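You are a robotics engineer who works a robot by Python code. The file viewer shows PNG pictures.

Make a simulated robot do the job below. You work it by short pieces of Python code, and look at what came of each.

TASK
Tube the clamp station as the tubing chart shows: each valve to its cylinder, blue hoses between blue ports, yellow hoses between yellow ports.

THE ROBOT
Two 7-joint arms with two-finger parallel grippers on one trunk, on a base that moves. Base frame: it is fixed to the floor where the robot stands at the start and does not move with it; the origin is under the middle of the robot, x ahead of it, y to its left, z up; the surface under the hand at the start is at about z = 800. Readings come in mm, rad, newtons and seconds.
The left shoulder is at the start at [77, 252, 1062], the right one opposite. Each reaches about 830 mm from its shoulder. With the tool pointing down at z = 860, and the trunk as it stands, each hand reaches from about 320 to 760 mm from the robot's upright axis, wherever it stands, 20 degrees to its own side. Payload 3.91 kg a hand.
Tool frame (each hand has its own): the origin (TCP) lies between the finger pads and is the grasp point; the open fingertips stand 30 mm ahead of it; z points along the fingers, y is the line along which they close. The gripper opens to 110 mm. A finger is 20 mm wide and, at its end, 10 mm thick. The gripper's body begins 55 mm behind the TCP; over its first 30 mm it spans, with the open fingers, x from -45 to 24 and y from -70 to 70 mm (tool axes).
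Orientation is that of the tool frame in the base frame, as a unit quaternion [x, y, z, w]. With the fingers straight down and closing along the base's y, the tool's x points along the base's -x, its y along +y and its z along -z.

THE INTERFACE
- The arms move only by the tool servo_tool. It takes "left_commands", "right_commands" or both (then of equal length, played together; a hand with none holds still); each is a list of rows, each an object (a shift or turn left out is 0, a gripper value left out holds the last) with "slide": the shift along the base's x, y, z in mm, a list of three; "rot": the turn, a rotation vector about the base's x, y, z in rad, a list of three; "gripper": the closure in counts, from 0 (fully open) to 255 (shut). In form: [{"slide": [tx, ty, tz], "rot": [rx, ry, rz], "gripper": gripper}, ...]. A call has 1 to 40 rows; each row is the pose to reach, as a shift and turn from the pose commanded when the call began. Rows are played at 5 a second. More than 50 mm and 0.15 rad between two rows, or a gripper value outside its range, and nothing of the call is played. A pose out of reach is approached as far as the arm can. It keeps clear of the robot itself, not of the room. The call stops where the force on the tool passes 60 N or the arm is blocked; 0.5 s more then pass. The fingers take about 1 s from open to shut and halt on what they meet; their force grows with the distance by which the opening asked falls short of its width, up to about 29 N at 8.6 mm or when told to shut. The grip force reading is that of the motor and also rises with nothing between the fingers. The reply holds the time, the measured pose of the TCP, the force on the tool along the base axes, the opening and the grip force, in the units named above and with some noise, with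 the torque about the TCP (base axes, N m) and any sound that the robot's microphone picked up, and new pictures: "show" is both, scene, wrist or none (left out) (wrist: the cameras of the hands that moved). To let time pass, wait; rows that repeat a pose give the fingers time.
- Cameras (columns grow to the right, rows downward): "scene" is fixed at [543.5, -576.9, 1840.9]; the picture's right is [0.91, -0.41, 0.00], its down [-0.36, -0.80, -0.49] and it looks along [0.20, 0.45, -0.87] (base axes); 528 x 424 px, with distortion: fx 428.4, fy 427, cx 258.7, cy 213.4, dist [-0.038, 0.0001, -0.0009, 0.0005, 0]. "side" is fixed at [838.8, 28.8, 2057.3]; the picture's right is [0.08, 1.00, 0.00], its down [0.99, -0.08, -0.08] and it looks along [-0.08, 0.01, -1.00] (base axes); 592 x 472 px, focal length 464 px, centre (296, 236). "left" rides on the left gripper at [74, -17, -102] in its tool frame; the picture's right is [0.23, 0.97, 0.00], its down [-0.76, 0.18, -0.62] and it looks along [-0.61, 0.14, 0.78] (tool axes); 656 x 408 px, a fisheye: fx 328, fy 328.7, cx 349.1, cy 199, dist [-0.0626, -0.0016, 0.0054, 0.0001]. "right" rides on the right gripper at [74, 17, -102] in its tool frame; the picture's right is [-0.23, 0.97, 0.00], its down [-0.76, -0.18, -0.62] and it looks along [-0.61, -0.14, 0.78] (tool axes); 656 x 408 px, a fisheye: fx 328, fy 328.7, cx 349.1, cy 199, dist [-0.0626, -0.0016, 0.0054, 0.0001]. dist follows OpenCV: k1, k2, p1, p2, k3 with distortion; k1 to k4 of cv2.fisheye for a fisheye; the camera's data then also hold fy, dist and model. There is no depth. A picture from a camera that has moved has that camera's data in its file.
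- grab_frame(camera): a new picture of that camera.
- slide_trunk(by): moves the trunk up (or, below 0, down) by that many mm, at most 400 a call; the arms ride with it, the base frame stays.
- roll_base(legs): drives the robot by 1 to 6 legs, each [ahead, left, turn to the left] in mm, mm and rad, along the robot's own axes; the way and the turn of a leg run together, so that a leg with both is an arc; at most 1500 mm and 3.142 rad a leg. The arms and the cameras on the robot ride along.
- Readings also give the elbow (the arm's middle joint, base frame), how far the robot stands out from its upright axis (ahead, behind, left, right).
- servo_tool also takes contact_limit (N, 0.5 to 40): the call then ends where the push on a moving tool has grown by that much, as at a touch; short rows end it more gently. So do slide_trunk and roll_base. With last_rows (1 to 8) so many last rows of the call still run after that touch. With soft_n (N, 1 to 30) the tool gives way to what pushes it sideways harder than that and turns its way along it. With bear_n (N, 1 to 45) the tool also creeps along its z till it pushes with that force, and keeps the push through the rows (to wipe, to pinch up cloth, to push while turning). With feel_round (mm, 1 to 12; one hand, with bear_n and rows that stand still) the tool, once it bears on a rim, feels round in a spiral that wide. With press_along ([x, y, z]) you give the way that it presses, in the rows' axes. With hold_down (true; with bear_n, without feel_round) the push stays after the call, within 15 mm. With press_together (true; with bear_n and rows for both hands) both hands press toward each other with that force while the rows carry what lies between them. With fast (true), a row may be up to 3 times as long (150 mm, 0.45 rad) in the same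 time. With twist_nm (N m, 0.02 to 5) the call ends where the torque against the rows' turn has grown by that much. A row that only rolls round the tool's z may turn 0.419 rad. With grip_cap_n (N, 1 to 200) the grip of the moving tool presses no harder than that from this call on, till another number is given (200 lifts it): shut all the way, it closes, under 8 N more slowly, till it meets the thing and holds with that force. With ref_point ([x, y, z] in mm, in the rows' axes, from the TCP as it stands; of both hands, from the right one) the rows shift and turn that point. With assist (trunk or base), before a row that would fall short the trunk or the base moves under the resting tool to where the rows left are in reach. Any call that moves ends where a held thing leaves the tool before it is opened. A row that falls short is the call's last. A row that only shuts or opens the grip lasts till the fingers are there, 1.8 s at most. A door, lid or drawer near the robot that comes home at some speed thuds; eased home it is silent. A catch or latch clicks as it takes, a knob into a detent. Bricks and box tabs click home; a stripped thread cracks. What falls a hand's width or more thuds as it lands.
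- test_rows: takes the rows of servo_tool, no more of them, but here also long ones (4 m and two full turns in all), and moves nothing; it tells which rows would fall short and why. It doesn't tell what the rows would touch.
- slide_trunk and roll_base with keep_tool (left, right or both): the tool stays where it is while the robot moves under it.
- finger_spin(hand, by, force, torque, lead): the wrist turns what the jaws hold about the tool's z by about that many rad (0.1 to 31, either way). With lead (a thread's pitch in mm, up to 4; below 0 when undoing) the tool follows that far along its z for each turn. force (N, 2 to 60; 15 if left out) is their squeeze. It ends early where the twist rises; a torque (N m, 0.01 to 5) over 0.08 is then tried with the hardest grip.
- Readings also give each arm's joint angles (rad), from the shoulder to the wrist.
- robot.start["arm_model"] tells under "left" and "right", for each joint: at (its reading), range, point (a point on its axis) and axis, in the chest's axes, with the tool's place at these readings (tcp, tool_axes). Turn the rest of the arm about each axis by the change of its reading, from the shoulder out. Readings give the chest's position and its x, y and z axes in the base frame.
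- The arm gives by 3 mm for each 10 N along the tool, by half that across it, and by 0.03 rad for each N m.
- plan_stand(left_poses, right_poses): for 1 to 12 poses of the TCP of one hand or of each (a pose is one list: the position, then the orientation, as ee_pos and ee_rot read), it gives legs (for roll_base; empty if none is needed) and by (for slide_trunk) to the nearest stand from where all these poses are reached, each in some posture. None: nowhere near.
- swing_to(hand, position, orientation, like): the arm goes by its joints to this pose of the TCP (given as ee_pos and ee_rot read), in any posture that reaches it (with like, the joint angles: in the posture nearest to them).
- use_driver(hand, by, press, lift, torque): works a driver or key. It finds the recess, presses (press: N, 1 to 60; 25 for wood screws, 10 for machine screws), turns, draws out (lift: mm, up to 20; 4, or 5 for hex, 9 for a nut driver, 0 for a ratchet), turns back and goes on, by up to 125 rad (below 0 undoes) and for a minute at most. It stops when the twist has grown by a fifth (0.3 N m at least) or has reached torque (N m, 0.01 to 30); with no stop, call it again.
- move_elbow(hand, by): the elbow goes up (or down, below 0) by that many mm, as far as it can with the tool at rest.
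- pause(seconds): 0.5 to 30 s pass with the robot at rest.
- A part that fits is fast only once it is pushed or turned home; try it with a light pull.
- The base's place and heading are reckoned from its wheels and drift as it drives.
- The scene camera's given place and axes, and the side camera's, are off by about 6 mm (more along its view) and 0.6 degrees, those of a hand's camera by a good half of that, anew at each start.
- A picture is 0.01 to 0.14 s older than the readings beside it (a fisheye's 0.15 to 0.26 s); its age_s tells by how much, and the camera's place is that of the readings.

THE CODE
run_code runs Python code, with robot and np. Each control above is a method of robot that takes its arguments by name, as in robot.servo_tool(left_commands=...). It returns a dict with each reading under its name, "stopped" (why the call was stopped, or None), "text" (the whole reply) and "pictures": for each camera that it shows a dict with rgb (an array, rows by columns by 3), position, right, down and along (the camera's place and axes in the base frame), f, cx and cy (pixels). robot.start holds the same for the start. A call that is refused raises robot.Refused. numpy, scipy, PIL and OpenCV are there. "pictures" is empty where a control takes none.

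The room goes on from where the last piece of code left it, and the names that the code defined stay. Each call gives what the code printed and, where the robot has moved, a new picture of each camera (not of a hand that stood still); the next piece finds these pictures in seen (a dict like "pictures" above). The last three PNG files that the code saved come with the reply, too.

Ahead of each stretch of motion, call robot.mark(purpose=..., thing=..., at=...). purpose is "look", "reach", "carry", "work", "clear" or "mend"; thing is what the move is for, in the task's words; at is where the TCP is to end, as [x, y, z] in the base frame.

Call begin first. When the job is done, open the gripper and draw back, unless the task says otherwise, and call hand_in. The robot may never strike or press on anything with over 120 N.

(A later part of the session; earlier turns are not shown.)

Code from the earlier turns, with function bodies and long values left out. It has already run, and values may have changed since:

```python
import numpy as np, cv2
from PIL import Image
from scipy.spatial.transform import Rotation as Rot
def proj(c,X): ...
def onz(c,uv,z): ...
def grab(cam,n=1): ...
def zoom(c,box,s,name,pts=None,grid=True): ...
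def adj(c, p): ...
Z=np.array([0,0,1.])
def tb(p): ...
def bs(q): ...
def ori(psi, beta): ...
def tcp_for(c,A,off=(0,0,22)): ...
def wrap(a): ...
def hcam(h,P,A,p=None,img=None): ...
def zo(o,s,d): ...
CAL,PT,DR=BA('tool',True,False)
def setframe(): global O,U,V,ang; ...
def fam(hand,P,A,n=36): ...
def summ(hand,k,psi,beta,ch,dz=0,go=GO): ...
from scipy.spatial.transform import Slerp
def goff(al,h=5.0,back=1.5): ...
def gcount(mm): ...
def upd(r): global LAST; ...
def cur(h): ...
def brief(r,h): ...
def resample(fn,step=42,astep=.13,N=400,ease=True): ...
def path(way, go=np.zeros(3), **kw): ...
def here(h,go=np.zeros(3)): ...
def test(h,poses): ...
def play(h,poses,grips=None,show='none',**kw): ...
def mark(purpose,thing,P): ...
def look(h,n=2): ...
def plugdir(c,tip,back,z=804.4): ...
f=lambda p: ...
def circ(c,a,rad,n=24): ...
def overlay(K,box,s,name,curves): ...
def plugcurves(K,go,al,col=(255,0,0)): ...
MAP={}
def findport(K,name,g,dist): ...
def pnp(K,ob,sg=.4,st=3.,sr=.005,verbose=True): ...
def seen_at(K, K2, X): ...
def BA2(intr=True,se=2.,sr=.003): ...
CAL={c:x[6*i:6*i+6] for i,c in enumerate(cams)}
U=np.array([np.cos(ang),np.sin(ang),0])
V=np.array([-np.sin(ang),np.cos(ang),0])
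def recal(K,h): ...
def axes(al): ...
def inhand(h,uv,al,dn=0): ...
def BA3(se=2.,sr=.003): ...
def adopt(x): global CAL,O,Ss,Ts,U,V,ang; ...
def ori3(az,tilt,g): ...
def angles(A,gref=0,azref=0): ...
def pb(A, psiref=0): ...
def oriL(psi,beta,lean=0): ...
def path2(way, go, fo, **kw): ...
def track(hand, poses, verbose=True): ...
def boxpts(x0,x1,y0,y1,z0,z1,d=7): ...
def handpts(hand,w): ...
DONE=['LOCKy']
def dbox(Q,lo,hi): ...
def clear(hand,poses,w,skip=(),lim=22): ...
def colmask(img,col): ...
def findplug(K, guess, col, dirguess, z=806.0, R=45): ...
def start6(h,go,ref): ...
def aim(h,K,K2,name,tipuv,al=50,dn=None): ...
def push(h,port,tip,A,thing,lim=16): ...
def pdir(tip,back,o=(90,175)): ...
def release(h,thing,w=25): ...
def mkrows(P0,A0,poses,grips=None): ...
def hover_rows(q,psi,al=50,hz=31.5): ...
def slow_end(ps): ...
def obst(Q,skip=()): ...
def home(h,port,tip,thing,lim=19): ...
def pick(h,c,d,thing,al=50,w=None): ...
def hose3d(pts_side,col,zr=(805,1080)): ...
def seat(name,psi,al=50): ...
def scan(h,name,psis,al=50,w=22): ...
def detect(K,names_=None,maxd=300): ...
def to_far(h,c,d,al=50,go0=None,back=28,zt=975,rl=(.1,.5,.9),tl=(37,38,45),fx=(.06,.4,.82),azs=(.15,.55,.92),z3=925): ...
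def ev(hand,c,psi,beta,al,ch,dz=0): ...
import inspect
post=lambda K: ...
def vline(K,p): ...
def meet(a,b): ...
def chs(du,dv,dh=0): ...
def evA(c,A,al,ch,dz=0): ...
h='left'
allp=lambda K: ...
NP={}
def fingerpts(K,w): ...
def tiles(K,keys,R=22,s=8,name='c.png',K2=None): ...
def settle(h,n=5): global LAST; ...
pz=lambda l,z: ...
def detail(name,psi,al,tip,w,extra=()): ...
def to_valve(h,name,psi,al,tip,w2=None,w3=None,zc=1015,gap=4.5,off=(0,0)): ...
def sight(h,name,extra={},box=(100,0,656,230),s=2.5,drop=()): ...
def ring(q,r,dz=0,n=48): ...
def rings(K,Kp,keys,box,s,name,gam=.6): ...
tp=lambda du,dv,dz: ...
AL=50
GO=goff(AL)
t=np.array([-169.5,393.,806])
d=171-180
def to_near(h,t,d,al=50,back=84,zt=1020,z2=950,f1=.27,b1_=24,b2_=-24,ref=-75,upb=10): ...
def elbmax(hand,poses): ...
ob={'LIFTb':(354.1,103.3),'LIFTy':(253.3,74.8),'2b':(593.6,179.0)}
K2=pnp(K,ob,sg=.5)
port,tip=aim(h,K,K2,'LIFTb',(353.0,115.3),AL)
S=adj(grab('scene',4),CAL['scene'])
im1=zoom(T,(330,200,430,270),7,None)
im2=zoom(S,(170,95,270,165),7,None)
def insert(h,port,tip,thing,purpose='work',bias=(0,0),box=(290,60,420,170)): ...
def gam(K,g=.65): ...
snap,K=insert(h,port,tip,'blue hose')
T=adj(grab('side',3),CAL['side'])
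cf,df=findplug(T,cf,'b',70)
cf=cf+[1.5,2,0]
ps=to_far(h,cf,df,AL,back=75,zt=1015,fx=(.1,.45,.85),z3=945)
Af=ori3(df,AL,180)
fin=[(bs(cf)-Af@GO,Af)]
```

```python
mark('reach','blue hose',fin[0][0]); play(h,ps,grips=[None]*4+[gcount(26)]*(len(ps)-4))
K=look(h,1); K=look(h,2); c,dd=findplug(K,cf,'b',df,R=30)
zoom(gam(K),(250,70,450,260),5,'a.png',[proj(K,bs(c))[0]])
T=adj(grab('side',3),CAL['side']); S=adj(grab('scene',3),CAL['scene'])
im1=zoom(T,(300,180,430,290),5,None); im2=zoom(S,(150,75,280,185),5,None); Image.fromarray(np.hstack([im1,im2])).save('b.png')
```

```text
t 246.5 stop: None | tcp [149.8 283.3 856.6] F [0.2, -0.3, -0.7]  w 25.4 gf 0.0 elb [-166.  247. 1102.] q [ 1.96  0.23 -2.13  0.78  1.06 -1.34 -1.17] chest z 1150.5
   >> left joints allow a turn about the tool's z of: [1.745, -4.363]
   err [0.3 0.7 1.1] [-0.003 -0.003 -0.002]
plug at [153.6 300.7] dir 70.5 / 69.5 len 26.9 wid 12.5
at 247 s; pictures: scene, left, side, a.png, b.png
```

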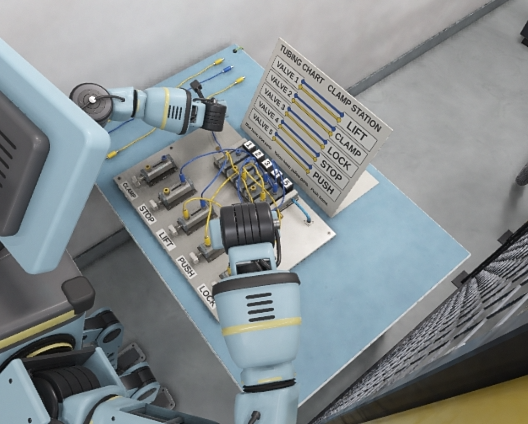

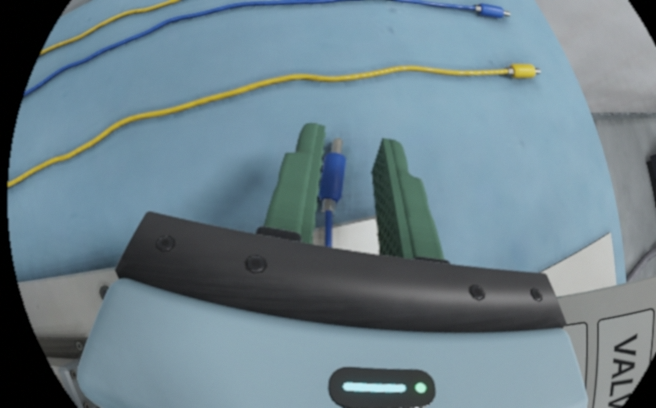

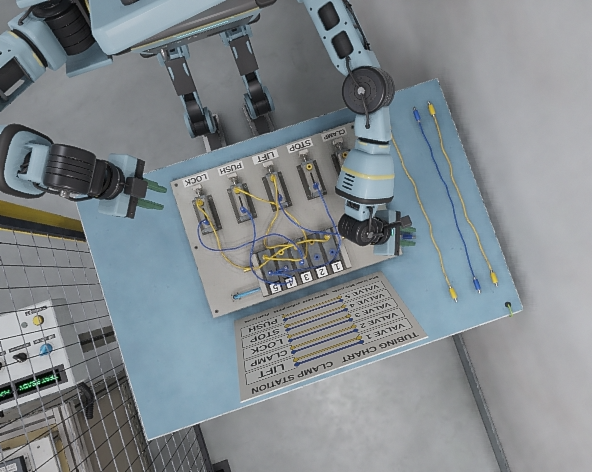

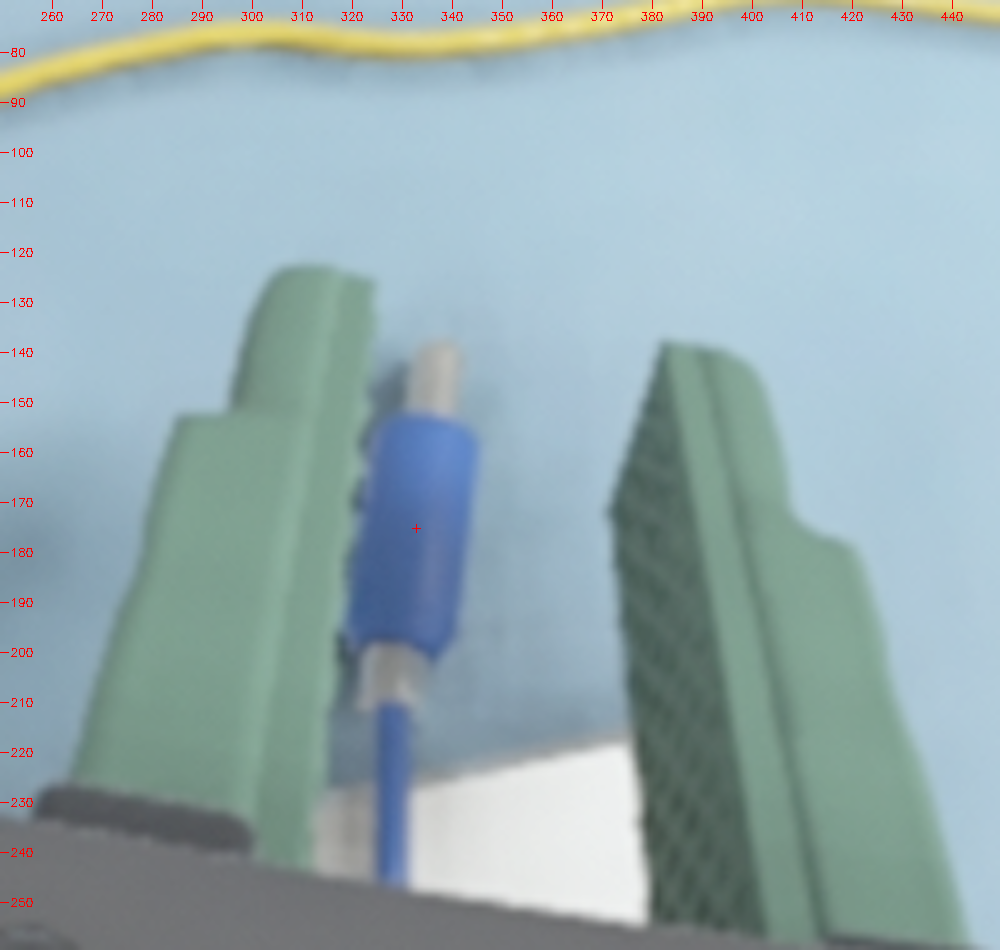

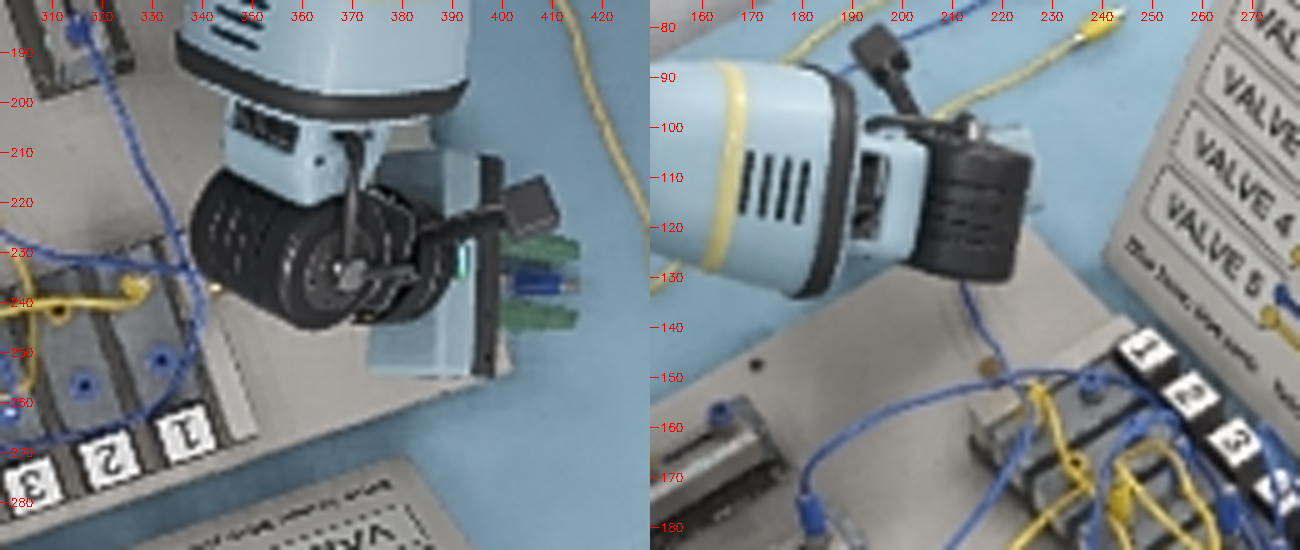

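```python
dv_=np.array([np.cos(np.radians(dd)),np.sin(np.radians(dd)),0])
r=pick(h,c+dv_*2,dd,'blue hose',AL)
K=look(h,1); K=look(h,3); KG=K
overlay(gam(K),(300,90,400,220),7,'a.png',plugcurves(K,GO,AL))
T=adj(grab('side',4),CAL['side']); zoom(T,(380,215,430,255),16,'b.png')
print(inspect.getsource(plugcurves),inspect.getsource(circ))
```

```text
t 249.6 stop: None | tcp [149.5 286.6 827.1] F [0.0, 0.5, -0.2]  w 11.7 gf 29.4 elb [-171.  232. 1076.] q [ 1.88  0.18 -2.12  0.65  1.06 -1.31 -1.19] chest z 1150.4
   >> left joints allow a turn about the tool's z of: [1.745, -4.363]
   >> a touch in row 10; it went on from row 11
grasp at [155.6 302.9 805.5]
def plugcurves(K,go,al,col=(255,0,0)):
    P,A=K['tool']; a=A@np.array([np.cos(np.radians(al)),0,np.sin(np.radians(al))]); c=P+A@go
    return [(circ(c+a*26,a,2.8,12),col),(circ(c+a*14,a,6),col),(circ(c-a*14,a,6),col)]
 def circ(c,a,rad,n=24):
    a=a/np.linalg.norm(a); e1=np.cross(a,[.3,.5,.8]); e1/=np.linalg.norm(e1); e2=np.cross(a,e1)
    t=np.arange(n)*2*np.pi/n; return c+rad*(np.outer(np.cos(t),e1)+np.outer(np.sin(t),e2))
at 250 s; pictures: scene, left, side, a.png, b.png
```

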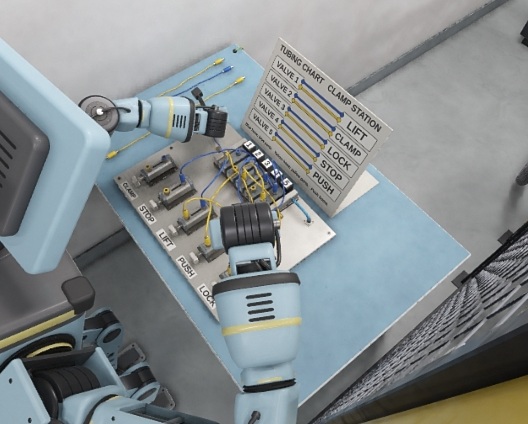

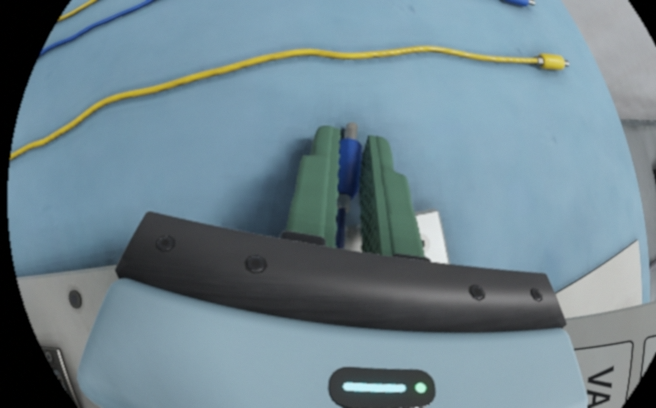

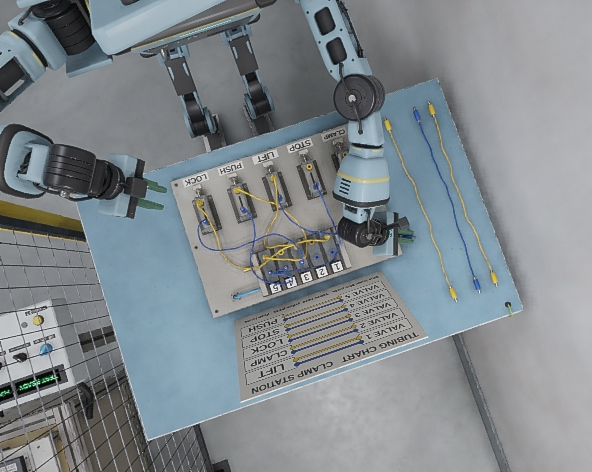

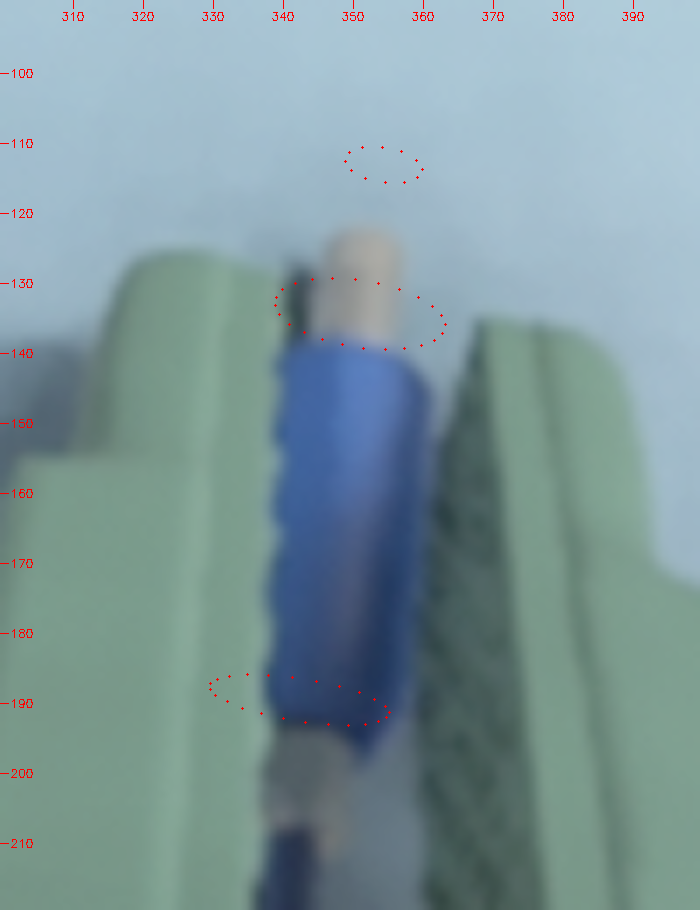

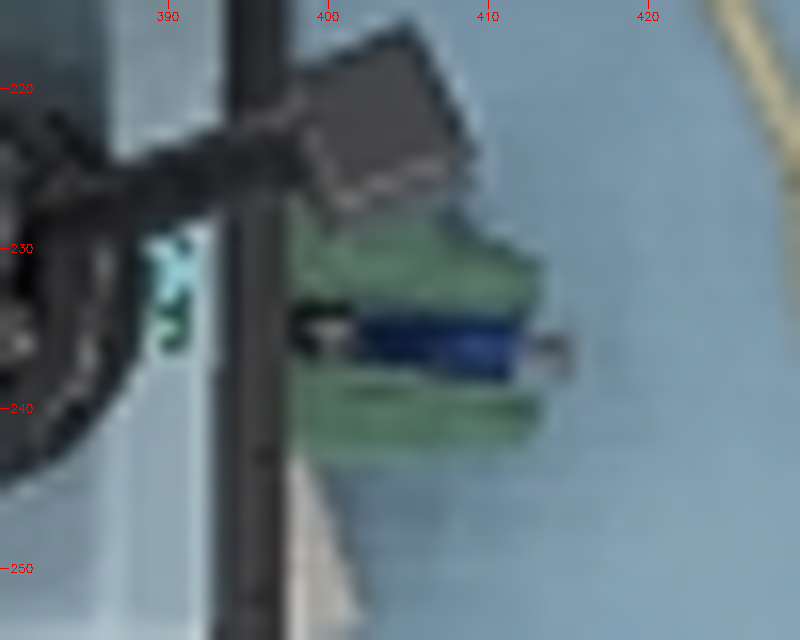

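```python
tip=inhand(h,(351.5,125.3),50,-3.05); ALE=61; a_,n_=axes(ALE); GOe=tip-a_*25.5; print(tip.round(1),GOe.round(1),GO.round(1))
def carry_slerp(h,go,A1,way,**kw):
    # way rows: u,v,z,fraction of the turn
    p0,A0=here(h,go); sl=Slerp([0,1],Rot.from_matrix([A0,A1])); tot=np.degrees(Rot.from_matrix(A1@A0.T).magnitude())
    W=[[*tb(p0),0,0,0]]+[[w[0],w[1],w[2],w[3]*tot,0,0] for w in way]
    return path2(W,go,lambda s,_1,_2:sl(np.clip(s/tot,0,1)).as_matrix(),**kw)
for psi in (-110,-100,-90,-80,-70): print(psi,detail('1b',psi,ALE,tip,12),detail('1b',psi,ALE,tip,22))
psi=-92; A1=ori(psi,90-ALE); q=np.array(MAP['1b']); t0=tb(here(h,GOe)[0]); zh=q[2]+25.5+6
ps=slow_end(carry_slerp(h,GOe,A1,[[t0[0],t0[1],838,.01],[150,272,910,.25],[140,175,990,.7],[131,96,975,.97],[q[0],q[1],zh+32,1],[q[0],q[1],zh,1]]))
print(elbmax(h,ps)); track(h,ps); clear(h,ps,12,skip=['1b']); ok=test(h,ps)
print([tb(P+A@GOe).round(0).tolist() for P,A in ps])
```

```text
[ 5.6 -0.1 44.8] [-6.8 -0.1 22.5] [-5.2  0.  27.3]
-110 {'f:1y': 17.7, 'f:coils': 3.7, 'f:valves': 9.0} {'f:1y': 13.6, 'f:coils': -0.6, 'f:valves': 9.0}
-100 {'f:1y': 14.8, 'f:coils': 5.1, 'f:valves': 9.0} {'f:1y': 10.6, 'f:coils': 0.3, 'f:valves': 9.0}
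-90 {'f:1y': 12.9, 'f:coils': 6.9, 'f:valves': 9.0} {'f:1y': 8.0, 'f:coils': 1.9, 'f:valves': 9.0}
-80 {'f:1y': 11.9, 'f:coils': 8.1, 'f:valves': 9.0} {'f:1y': 6.9, 'f:coils': 3.5, 'f:valves': 9.0}
-70 {'f:1y': 10.0, 'f:coils': 8.9, 'f:valves': 9.0} {'f:1y': 5.0, 'f:coils': 5.0, 'f:valves': 9.0}
elbow v 280 (bound 283) margin 0.40 n 16
0: elb [-169.  244. 1094.] mg 0.44 jump 0.08 q [ 1.9  0.2 -2.1  0.7  1.1 -1.3 -1.2]
3: elb [-172.  278. 1146.] mg 0.56 jump 0.08 q [ 2.1  0.3 -1.9  0.8  1.3 -1.4 -1.3]
6: elb [-172.  272. 1166.] mg 0.44 jump 0.08 q [ 2.1  0.3 -1.7  0.7  1.5 -1.6 -1.4]
9: elb [-169.  256. 1171.] mg 0.42 jump 0.12 q [ 2.1  0.3 -1.6  0.6  1.8 -1.6 -1.4]
12: elb [-168.  259. 1139.] mg 0.56 jump 0.07 q [ 2.   0.3 -1.6  0.6  2.  -1.4 -1.3]
15: elb [-168.  251. 1109.] mg 0.52 jump 0.01 q [ 1.9  0.3 -1.6  0.6  2.  -1.4 -1.4]
clearance {('fing', 'table'): (21.7, 0), ('fing', 'plugs'): (18.5, 15), ('fing', 'coils'): (17.5, 15)}
test 16 every row is in reach
[[154.0, 299.0, 829.0], [153.0, 294.0, 866.0], [152.0, 285.0, 888.0], [150.0, 274.0, 907.0], [149.0, 260.0, 927.0], [147.0, 244.0, 948.0], [145.0, 225.0, 967.0], [143.0, 204.0, 982.0], [141.0, 182.0, 989.0], [138.0, 160.0, 989.0], [135.0, 135.0, 987.0], [132.0, 109.0, 981.0], [130.0, 87.0, 955.0], [130.0, 84.0, 916.0], [130.0, 84.0, 902.0], [130.0, 84.0, 898.0]]
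at 250 s; pictures: scene, side
```

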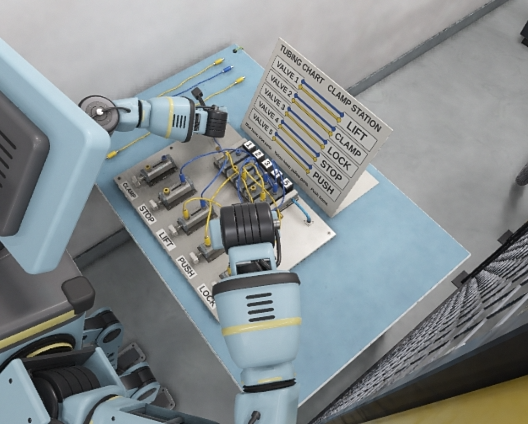

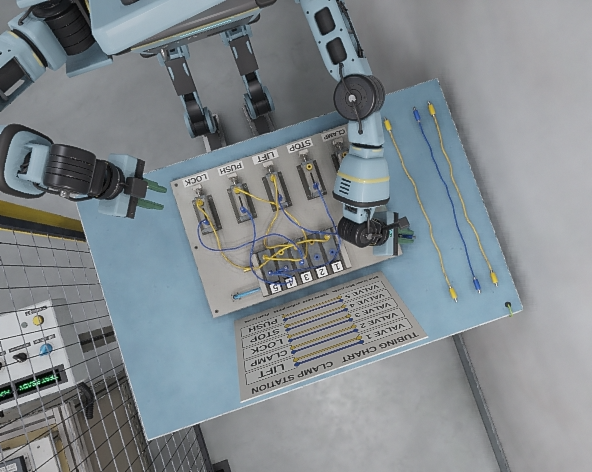

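```python
psi=-80; A1=ori(psi,90-ALE)
ps=slow_end(carry_slerp(h,GOe,A1,[[t0[0],t0[1],838,.01],[148,272,915,.25],[132,175,1000,.7],[129,96,985,.97],[q[0],q[1],zh+32,1],[q[0],q[1],zh,1]]))
clear(h,ps,12,skip=['1b']); ok=test(h,ps)
mark('carry','blue hose',ps[-1][0]); play(h,ps)
K,K2,ob=sight(h,'1b'); zoom(gam(K),(280,40,440,190),7,'a.png')
T=adj(grab('side',3),CAL['side']); S=adj(grab('scene',3),CAL['scene'])
im1=zoom(T,(240,170,370,300),5,None); im2=zoom(S,(170,100,300,230),5,None); Image.fromarray(np.hstack([im1,im2])).save('c.png')
```

```text
clearance {('fing', 'plugs'): (15.1, 15), ('fing', 'coils'): (18.6, 15)}
test 16 every row is in reach
t 253.2 stop: None | tcp [128.7 100.4 916.8] F [-0.2, 0.2, -0.5]  w 11.6 gf 28.6 elb [-179.  288. 1100.] q [ 1.87  0.37 -1.43  0.81  1.84 -1.27 -1.05] chest z 1153.7
   >> left joints allow a turn about the tool's z of: [1.92, -4.189]
   err [1.5 0.2 2.4] [ 0.     0.004 -0.001]
settled by [ 1.31 -1.82  0.7 ] [ 0.0034  0.001  -0.0005] sd [0. 0. 0.]
settled by [0. 0. 0.] [ 0.  0. -0.] sd [0. 0. 0.]
pnp shift [-0.52 -0.01 -0.17] rot [ 0.0001 -0.0002 -0.0001] {'1b': [-0.0, -0.0]}
at 253 s; pictures: scene, left, side, b.png, a.png, c.png
```

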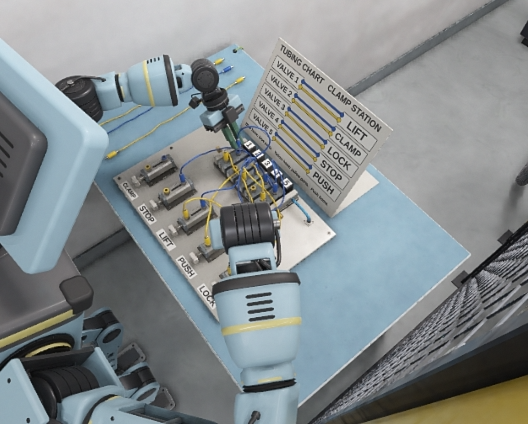

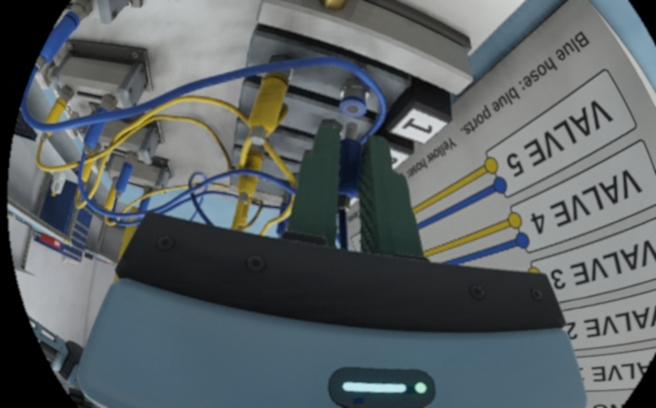

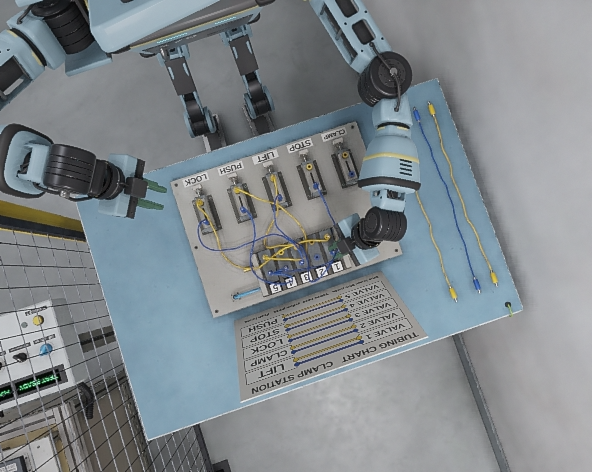

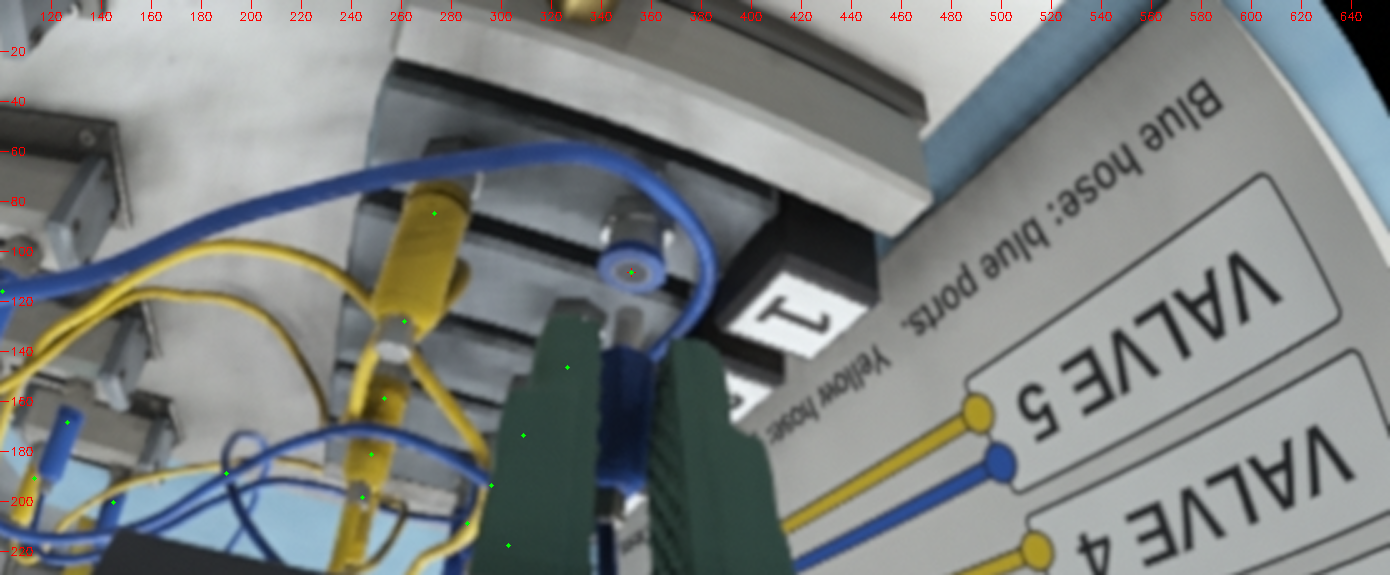

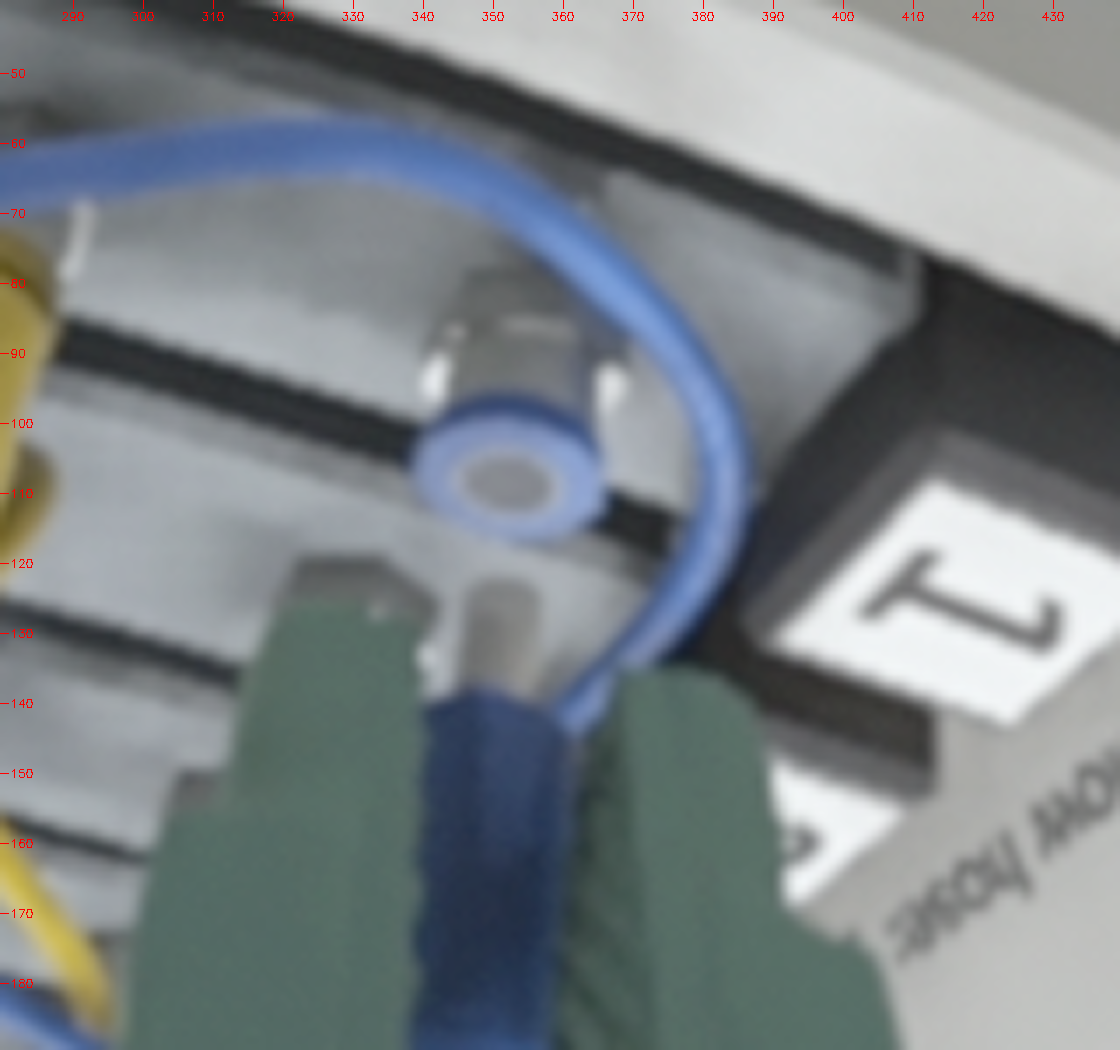

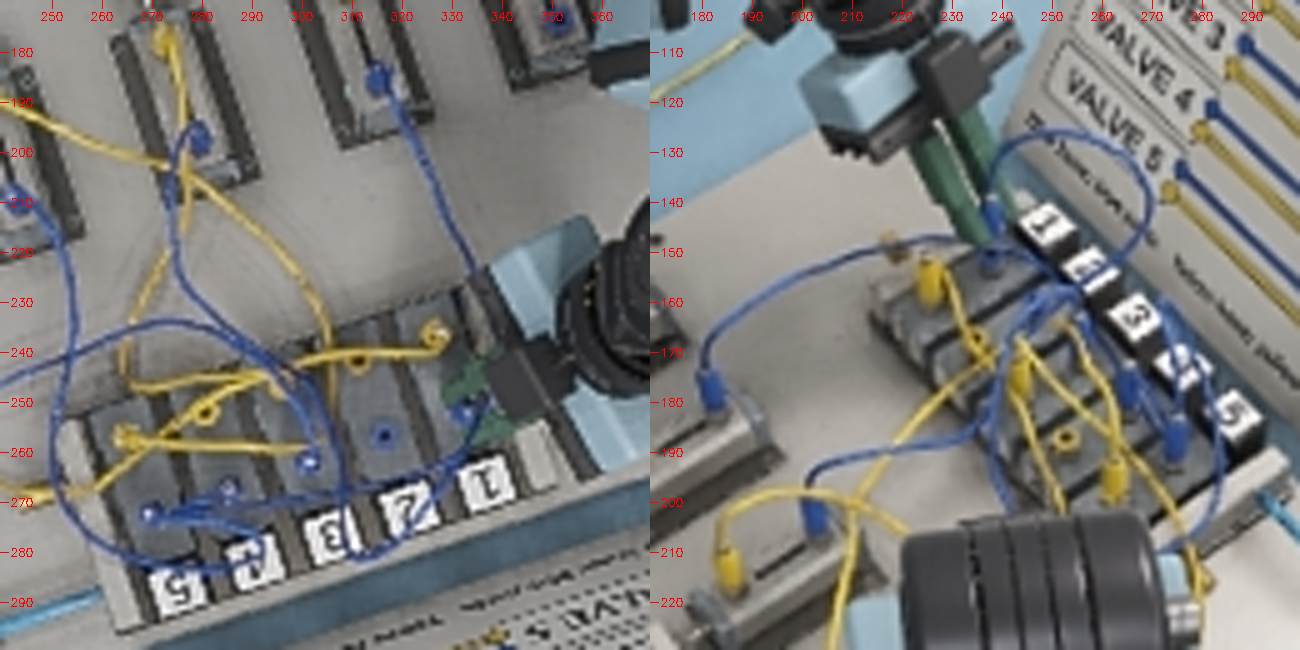

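```python
rings(K,K2,['1b','1y','2y','PUSHb','LIFTb','STOPb','3y','LIFTy','PUSHy'],(0,0,400,200),3.5,'a.png')
rings(K,K2,['1b','1y','2y','3y'],(230,50,390,170),8,'b.png')
print({k:proj(K2,bs(MAP[k]))[0].round(1) for k in ['1b','1y','2y','PUSHb','LIFTb','STOPb','3y','LIFTy']})
```

```text
{'1b': array([351.9, 108.7]), '1y': array([273.5,  84.8]), '2y': array([261.2, 128.1]), 'PUSHb': array([126.6, 168.7]), 'LIFTb': array([100.6, 116. ]), 'STOPb': array([67.6, 23.4]), '3y': array([253.4, 158.9]), 'LIFTy': array([ 58.5, 106.3])}
at 253 s; pictures: a.png, b.png
```

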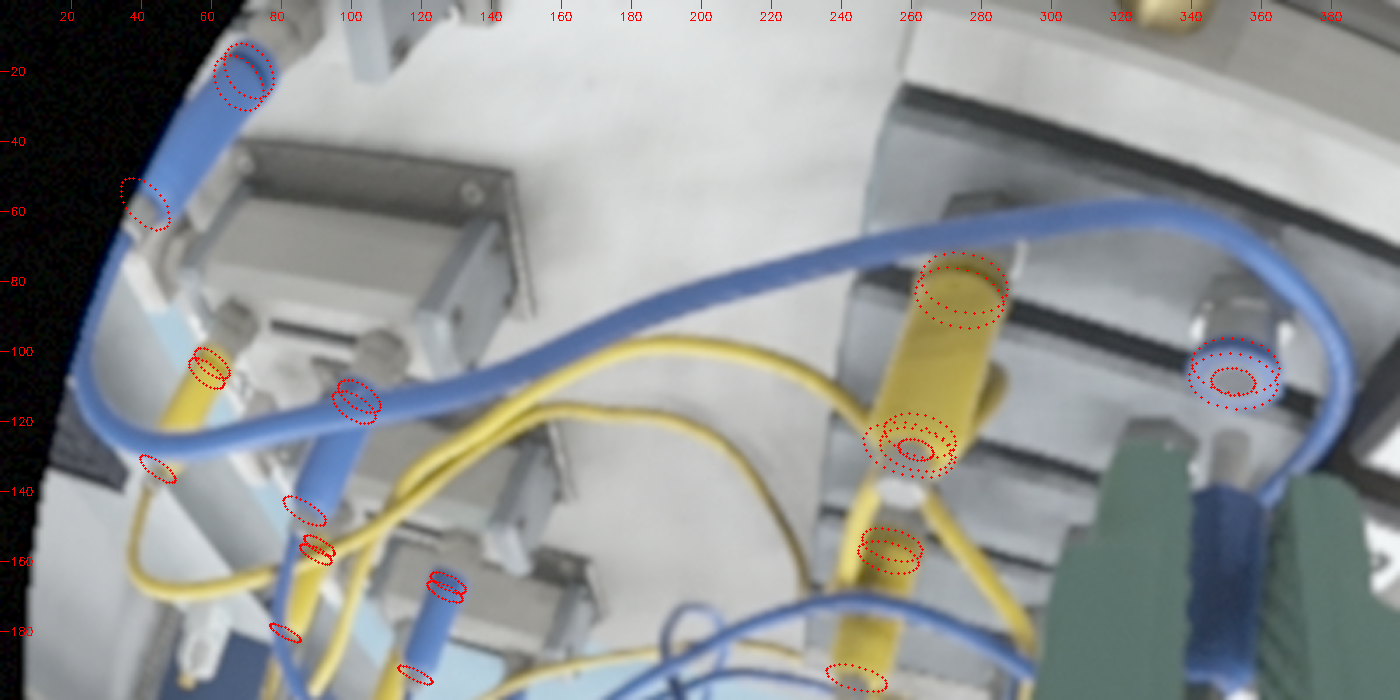

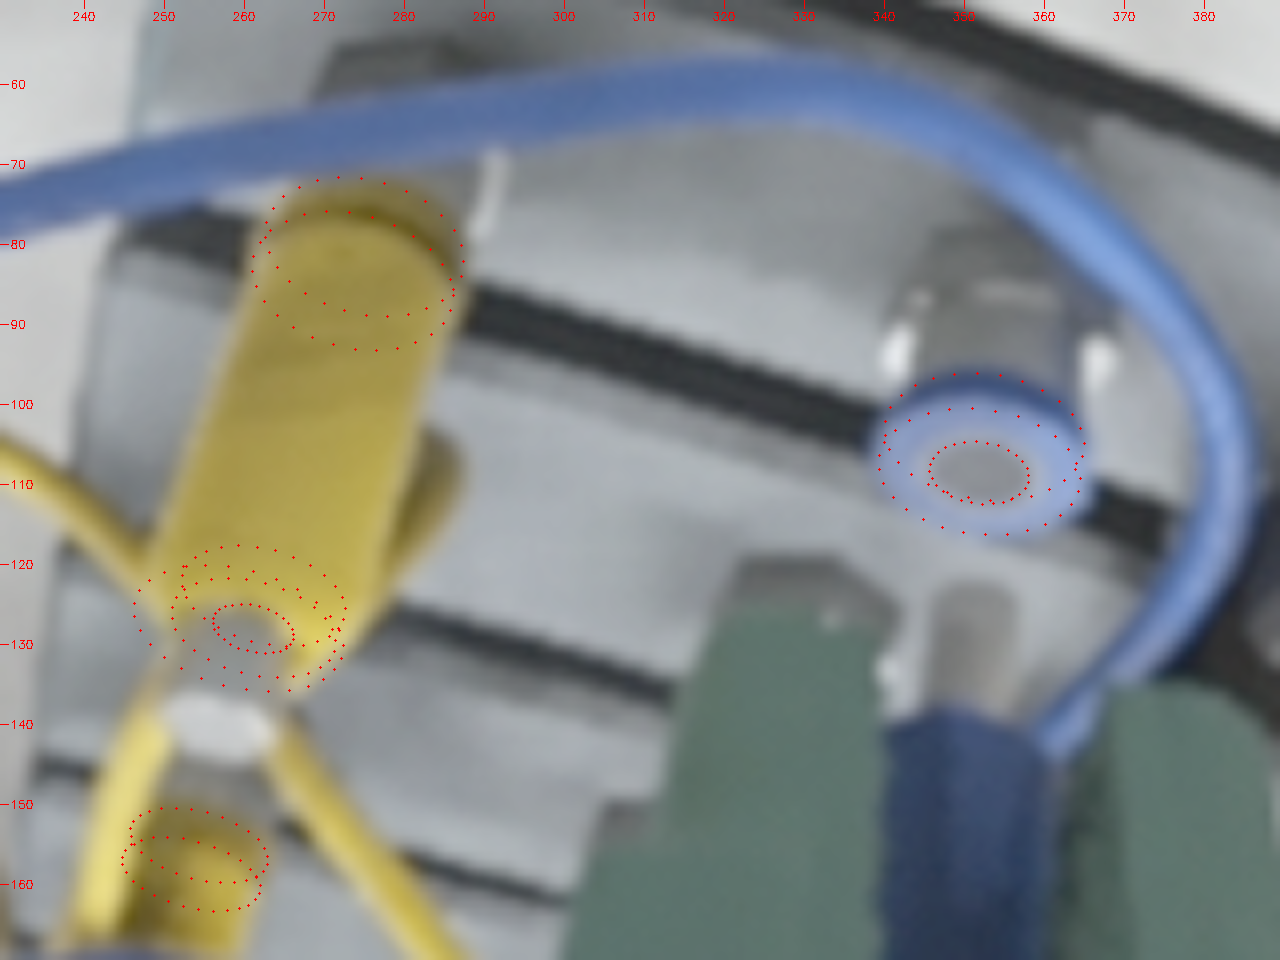

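```python
pr_=lambda k:proj(K2,bs(MAP[k]))[0]
ob={'1b':(352.0,108.3),'1y':pr_('1y')+[.5,.3],'LIFTy':pr_('LIFTy')+[.8,0],'STOPb':pr_('STOPb')+[1,0],'LIFTb':pr_('LIFTb')+[.4,0],'PUSHb':pr_('PUSHb')}
K2=pnp(K,ob,sg=.5); port,tip=aim(h,K,K2,'1b',(351.7,125.3),50,dn=-3.05)
snap,K=insert(h,port,tip,'blue hose',box=(290,70,420,190))
if snap: DONE.append('1b')
```

```text
pnp shift [-0.92  0.5   0.64] rot [0.0011 0.001  0.0006] {'1b': [-0.1, 0.3], '1y': [-0.0, -0.3], 'LIFTy': [-0.3, -0.0], 'STOPb': [-0.0, 0.0], 'LIFTb': [0.1, -0.0], 'PUSHb': [0.3, -0.0]}
tip in tool [ 5.61  0.04 44.86] tip - port [ 1.5  -1.37  9.51]
t 254.9 stop: None | tcp [127.3 101.3 902.7] F [1.0, -0.1, 7.6]  w 11.6 gf 29.4 elb [-182.  287. 1091.] q [ 1.84  0.38 -1.42  0.81  1.83 -1.24 -1.06] chest z 1153.4
   >> left joints allow a turn about the tool's z of: [1.92, -4.189]
tip - port [-0.43  1.14 -5.11]
t 256.5 stop: stopped in row 5 (left hand): the force on the tool changed by as much as was asked; the commanded pose now lies on the row's line, as far along as the tool got | tcp [126.5 101.2 897.1] F [-2.2, -1.3, 0.9]  w 11.6 gf 29.1 elb [-185.  287. 1089.] q [ 1.83  0.37 -1.41  0.8   1.83 -1.25 -1.08] chest z 1153.2
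   >> left joints allow a turn about the tool's z of: [1.92, -4.189]
   >> heard: snap
   >> stopped in row 5 (left hand): the force on the tool changed by as much as was asked; the commanded pose now lies on the row's line, as far along as the tool got
tip - port [ -1.49   0.86 -10.65]
SNAP True
at 256 s; pictures: scene, left, side, a.png
```

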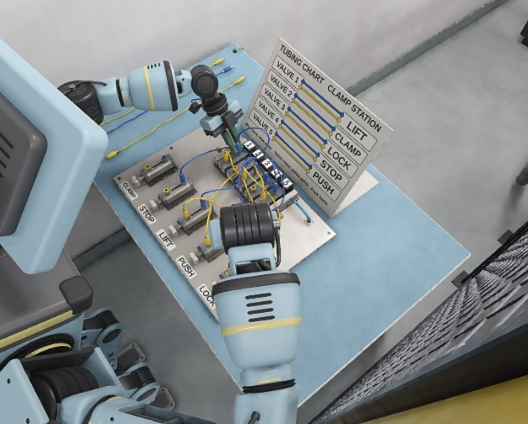

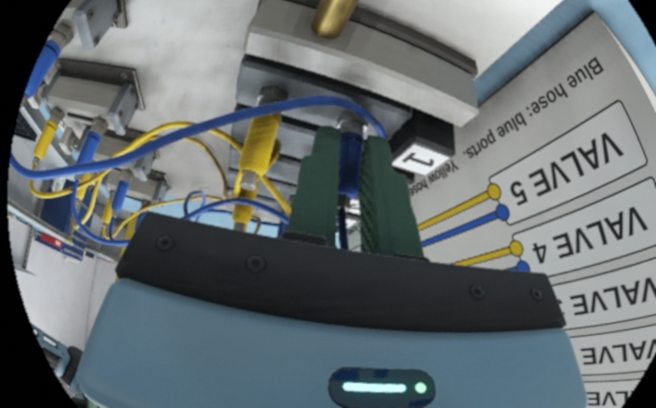

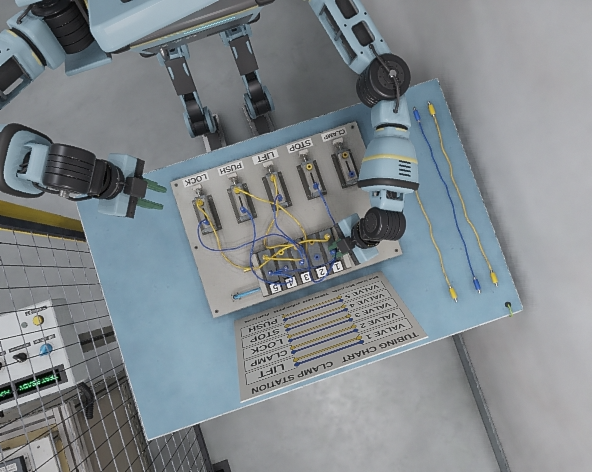

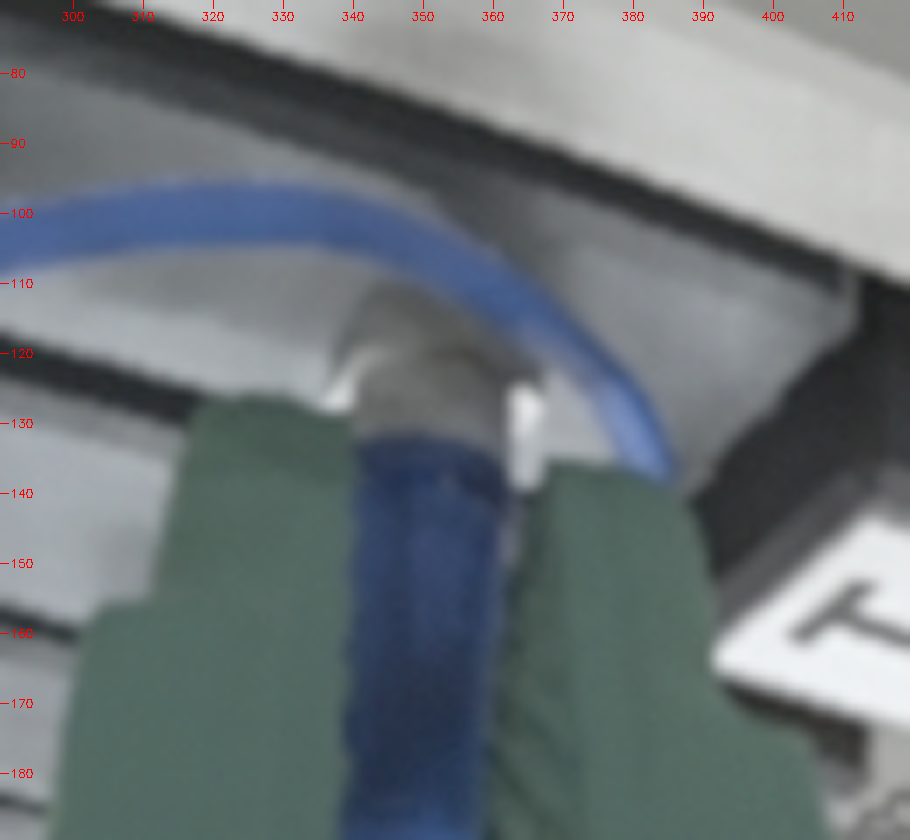

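```python
release(h,'blue hose',20)
T=adj(grab('side',4),CAL['side']); t,dn_=findplug(T,tb(PT['L2n']),'y',180); t=t+[-2.5,3,0]
AL=50; GO=goff(AL); d=dn_-180
ps=to_near(h,t,d,AL,back=70,zt=1000,z2=940); print(elbmax(h,ps)); clear(h,ps,22,skip=['1b']); ok=test(h,ps)
print([tb(P+A@GO).round(0).tolist() for P,A in ps])
```

```text
Traceback (most recent call last):
  File "code139", line 2, in <module>
    T=adj(grab('side',4),CAL['side']); t,dn_=findplug(T,tb(PT['L2n']),'y',180); t=t+[-2.5,3,0]
                                             ~~~~~~~~^^^^^^^^^^^^^^^^^^^^^^^^^
  File "code34", line 16, in findplug
    p=min(c,key=lambda t:t[0])[1]; mu=p.mean(0); w,e=np.linalg.eigh(np.cov(p.T)); d=e[:,1]
      ~~~^^^^^^^^^^^^^^^^^^^^^
ValueError: min() iterable argument is empty
at 257 s; pictures: scene, left, side
```

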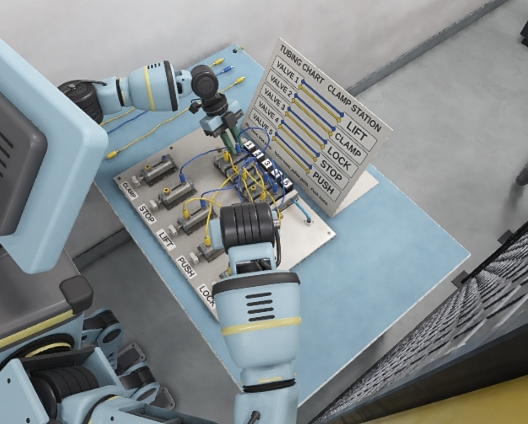

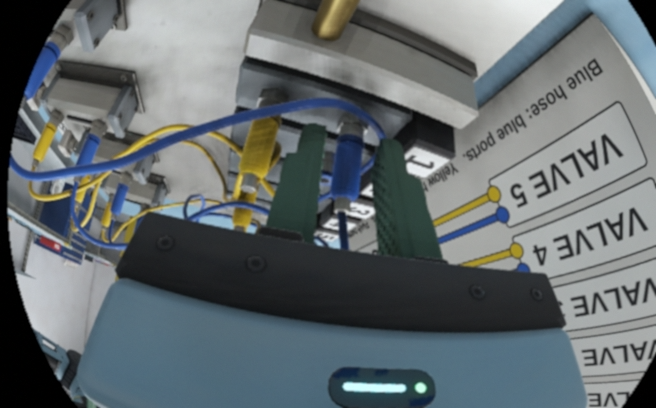

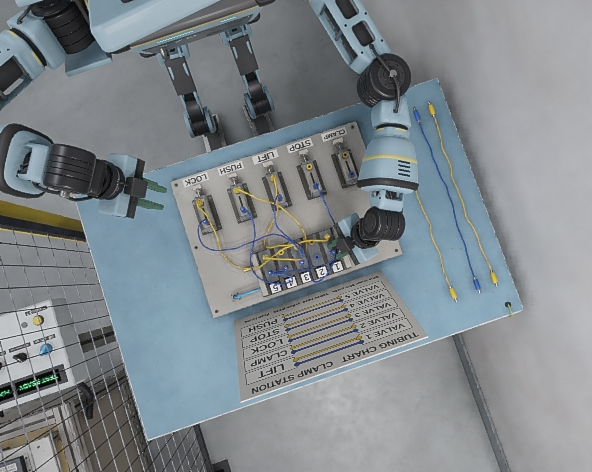

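```python
Kx=hcam(h,bs([-151.8,390.2,827.7]),oriL(-7.4,-49.7,.4),CAL[h])
for nm,(a1,a2) in {'L2n':((263,133),(257,222)),'L4n':((435.5,145),(437,226)),'L5n':((500.5,150),(506,223))}.items():
    p1,p2=tb(onz(Kx,a1,806)[0]),tb(onz(Kx,a2,806)[0]); e=(p1-p2)/np.linalg.norm(p1-p2); NP[nm]=(p1-e*25,np.degrees(np.arctan2(e[1],e[0]))%360); print(nm,NP[nm][0].round(1),NP[nm][1].round(1),np.linalg.norm(p1-p2).round(1))
t=NP['L2n'][0]; AL=50; GO=goff(AL); d=NP['L2n'][1]-180
ps=to_near(h,t,d,AL,back=70,zt=1000,z2=940); print(elbmax(h,ps)); clear(h,ps,22,skip=['1b']); ok=test(h,ps)
print([tb(P+A@GO).round(0).tolist() for P,A in ps])
if ok:
    Af=ori(d,-AL); mark('reach','yellow hose',bs(t)-Af@GO)
    play(h,ps,grips=[None]*4+[gcount(25)]*(len(ps)-4))
    K=look(h,1); K=look(h,2); c,dd=findplug(K,t,'y',180,R=25)
    T=adj(grab('side',4),CAL['side']); S=adj(grab('scene',4),CAL['scene']); KR=look('right',3)
    zoom(T,(225,170,365,305),8,'a.png',[proj(T,bs(MAP[k]))[0] for k in ('2b','4y','2y')]); zoom(S,(170,110,310,235),8,'b.png',[proj(S,bs(MAP[k]))[0] for k in ('2b','4y','2y')])
    zoom(KR,(260,50,440,190),6.5,'c.png',[proj(KR,bs(MAP[k]))[0] for k in ('2b','4y','2y')])
```

```text
L2n [-156.  352.  806.] 180.6 42.5
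L4n [-156.9  439.   806. ] 178.4 42.4
L5n [-159.3  483.5  806. ] 179.5 42.7
elbow v 447 (bound 450) margin 0.12 n 20
clearance {('fing', 'coils'): (20.3, 0), ('fing', 'plugs'): (11.8, 0)}
test 20 every row is in reach
[[127.0, 93.0, 895.0], [124.0, 109.0, 932.0], [114.0, 131.0, 963.0], [92.0, 149.0, 983.0], [70.0, 164.0, 995.0], [48.0, 181.0, 1000.0], [26.0, 199.0, 999.0], [8.0, 214.0, 995.0], [-9.0, 228.0, 990.0], [-25.0, 242.0, 985.0], [-40.0, 254.0, 978.0], [-54.0, 266.0, 971.0], [-68.0, 278.0, 963.0], [-82.0, 290.0, 953.0], [-97.0, 302.0, 943.0], [-111.0, 314.0, 929.0], [-126.0, 326.0, 907.0], [-139.0, 337.0, 880.0], [-152.0, 347.0, 849.0], [-158.0, 352.0, 834.0]]
t 261.5 stop: None | tcp [-141.5  349.3  853.3] F [-0.1, 0.1, -0.3]  w 25.6 gf 0.0 elb [-262.  429. 1111.] q [ 1.92  0.86 -1.96  1.26  1.97 -1.92  0.38] chest z 1154.8
   >> left joints allow a turn about the tool's z of: [3.316, -2.793]
   err [-0.3 -3.1 -2.2] [ 0.004 -0.006  0.005]
plug at [-158.5  351.6] dir 181.5 / 182.1 len 29.6 wid 13.5
at 261 s; pictures: scene, left, side, a.png, b.png, c.png
```

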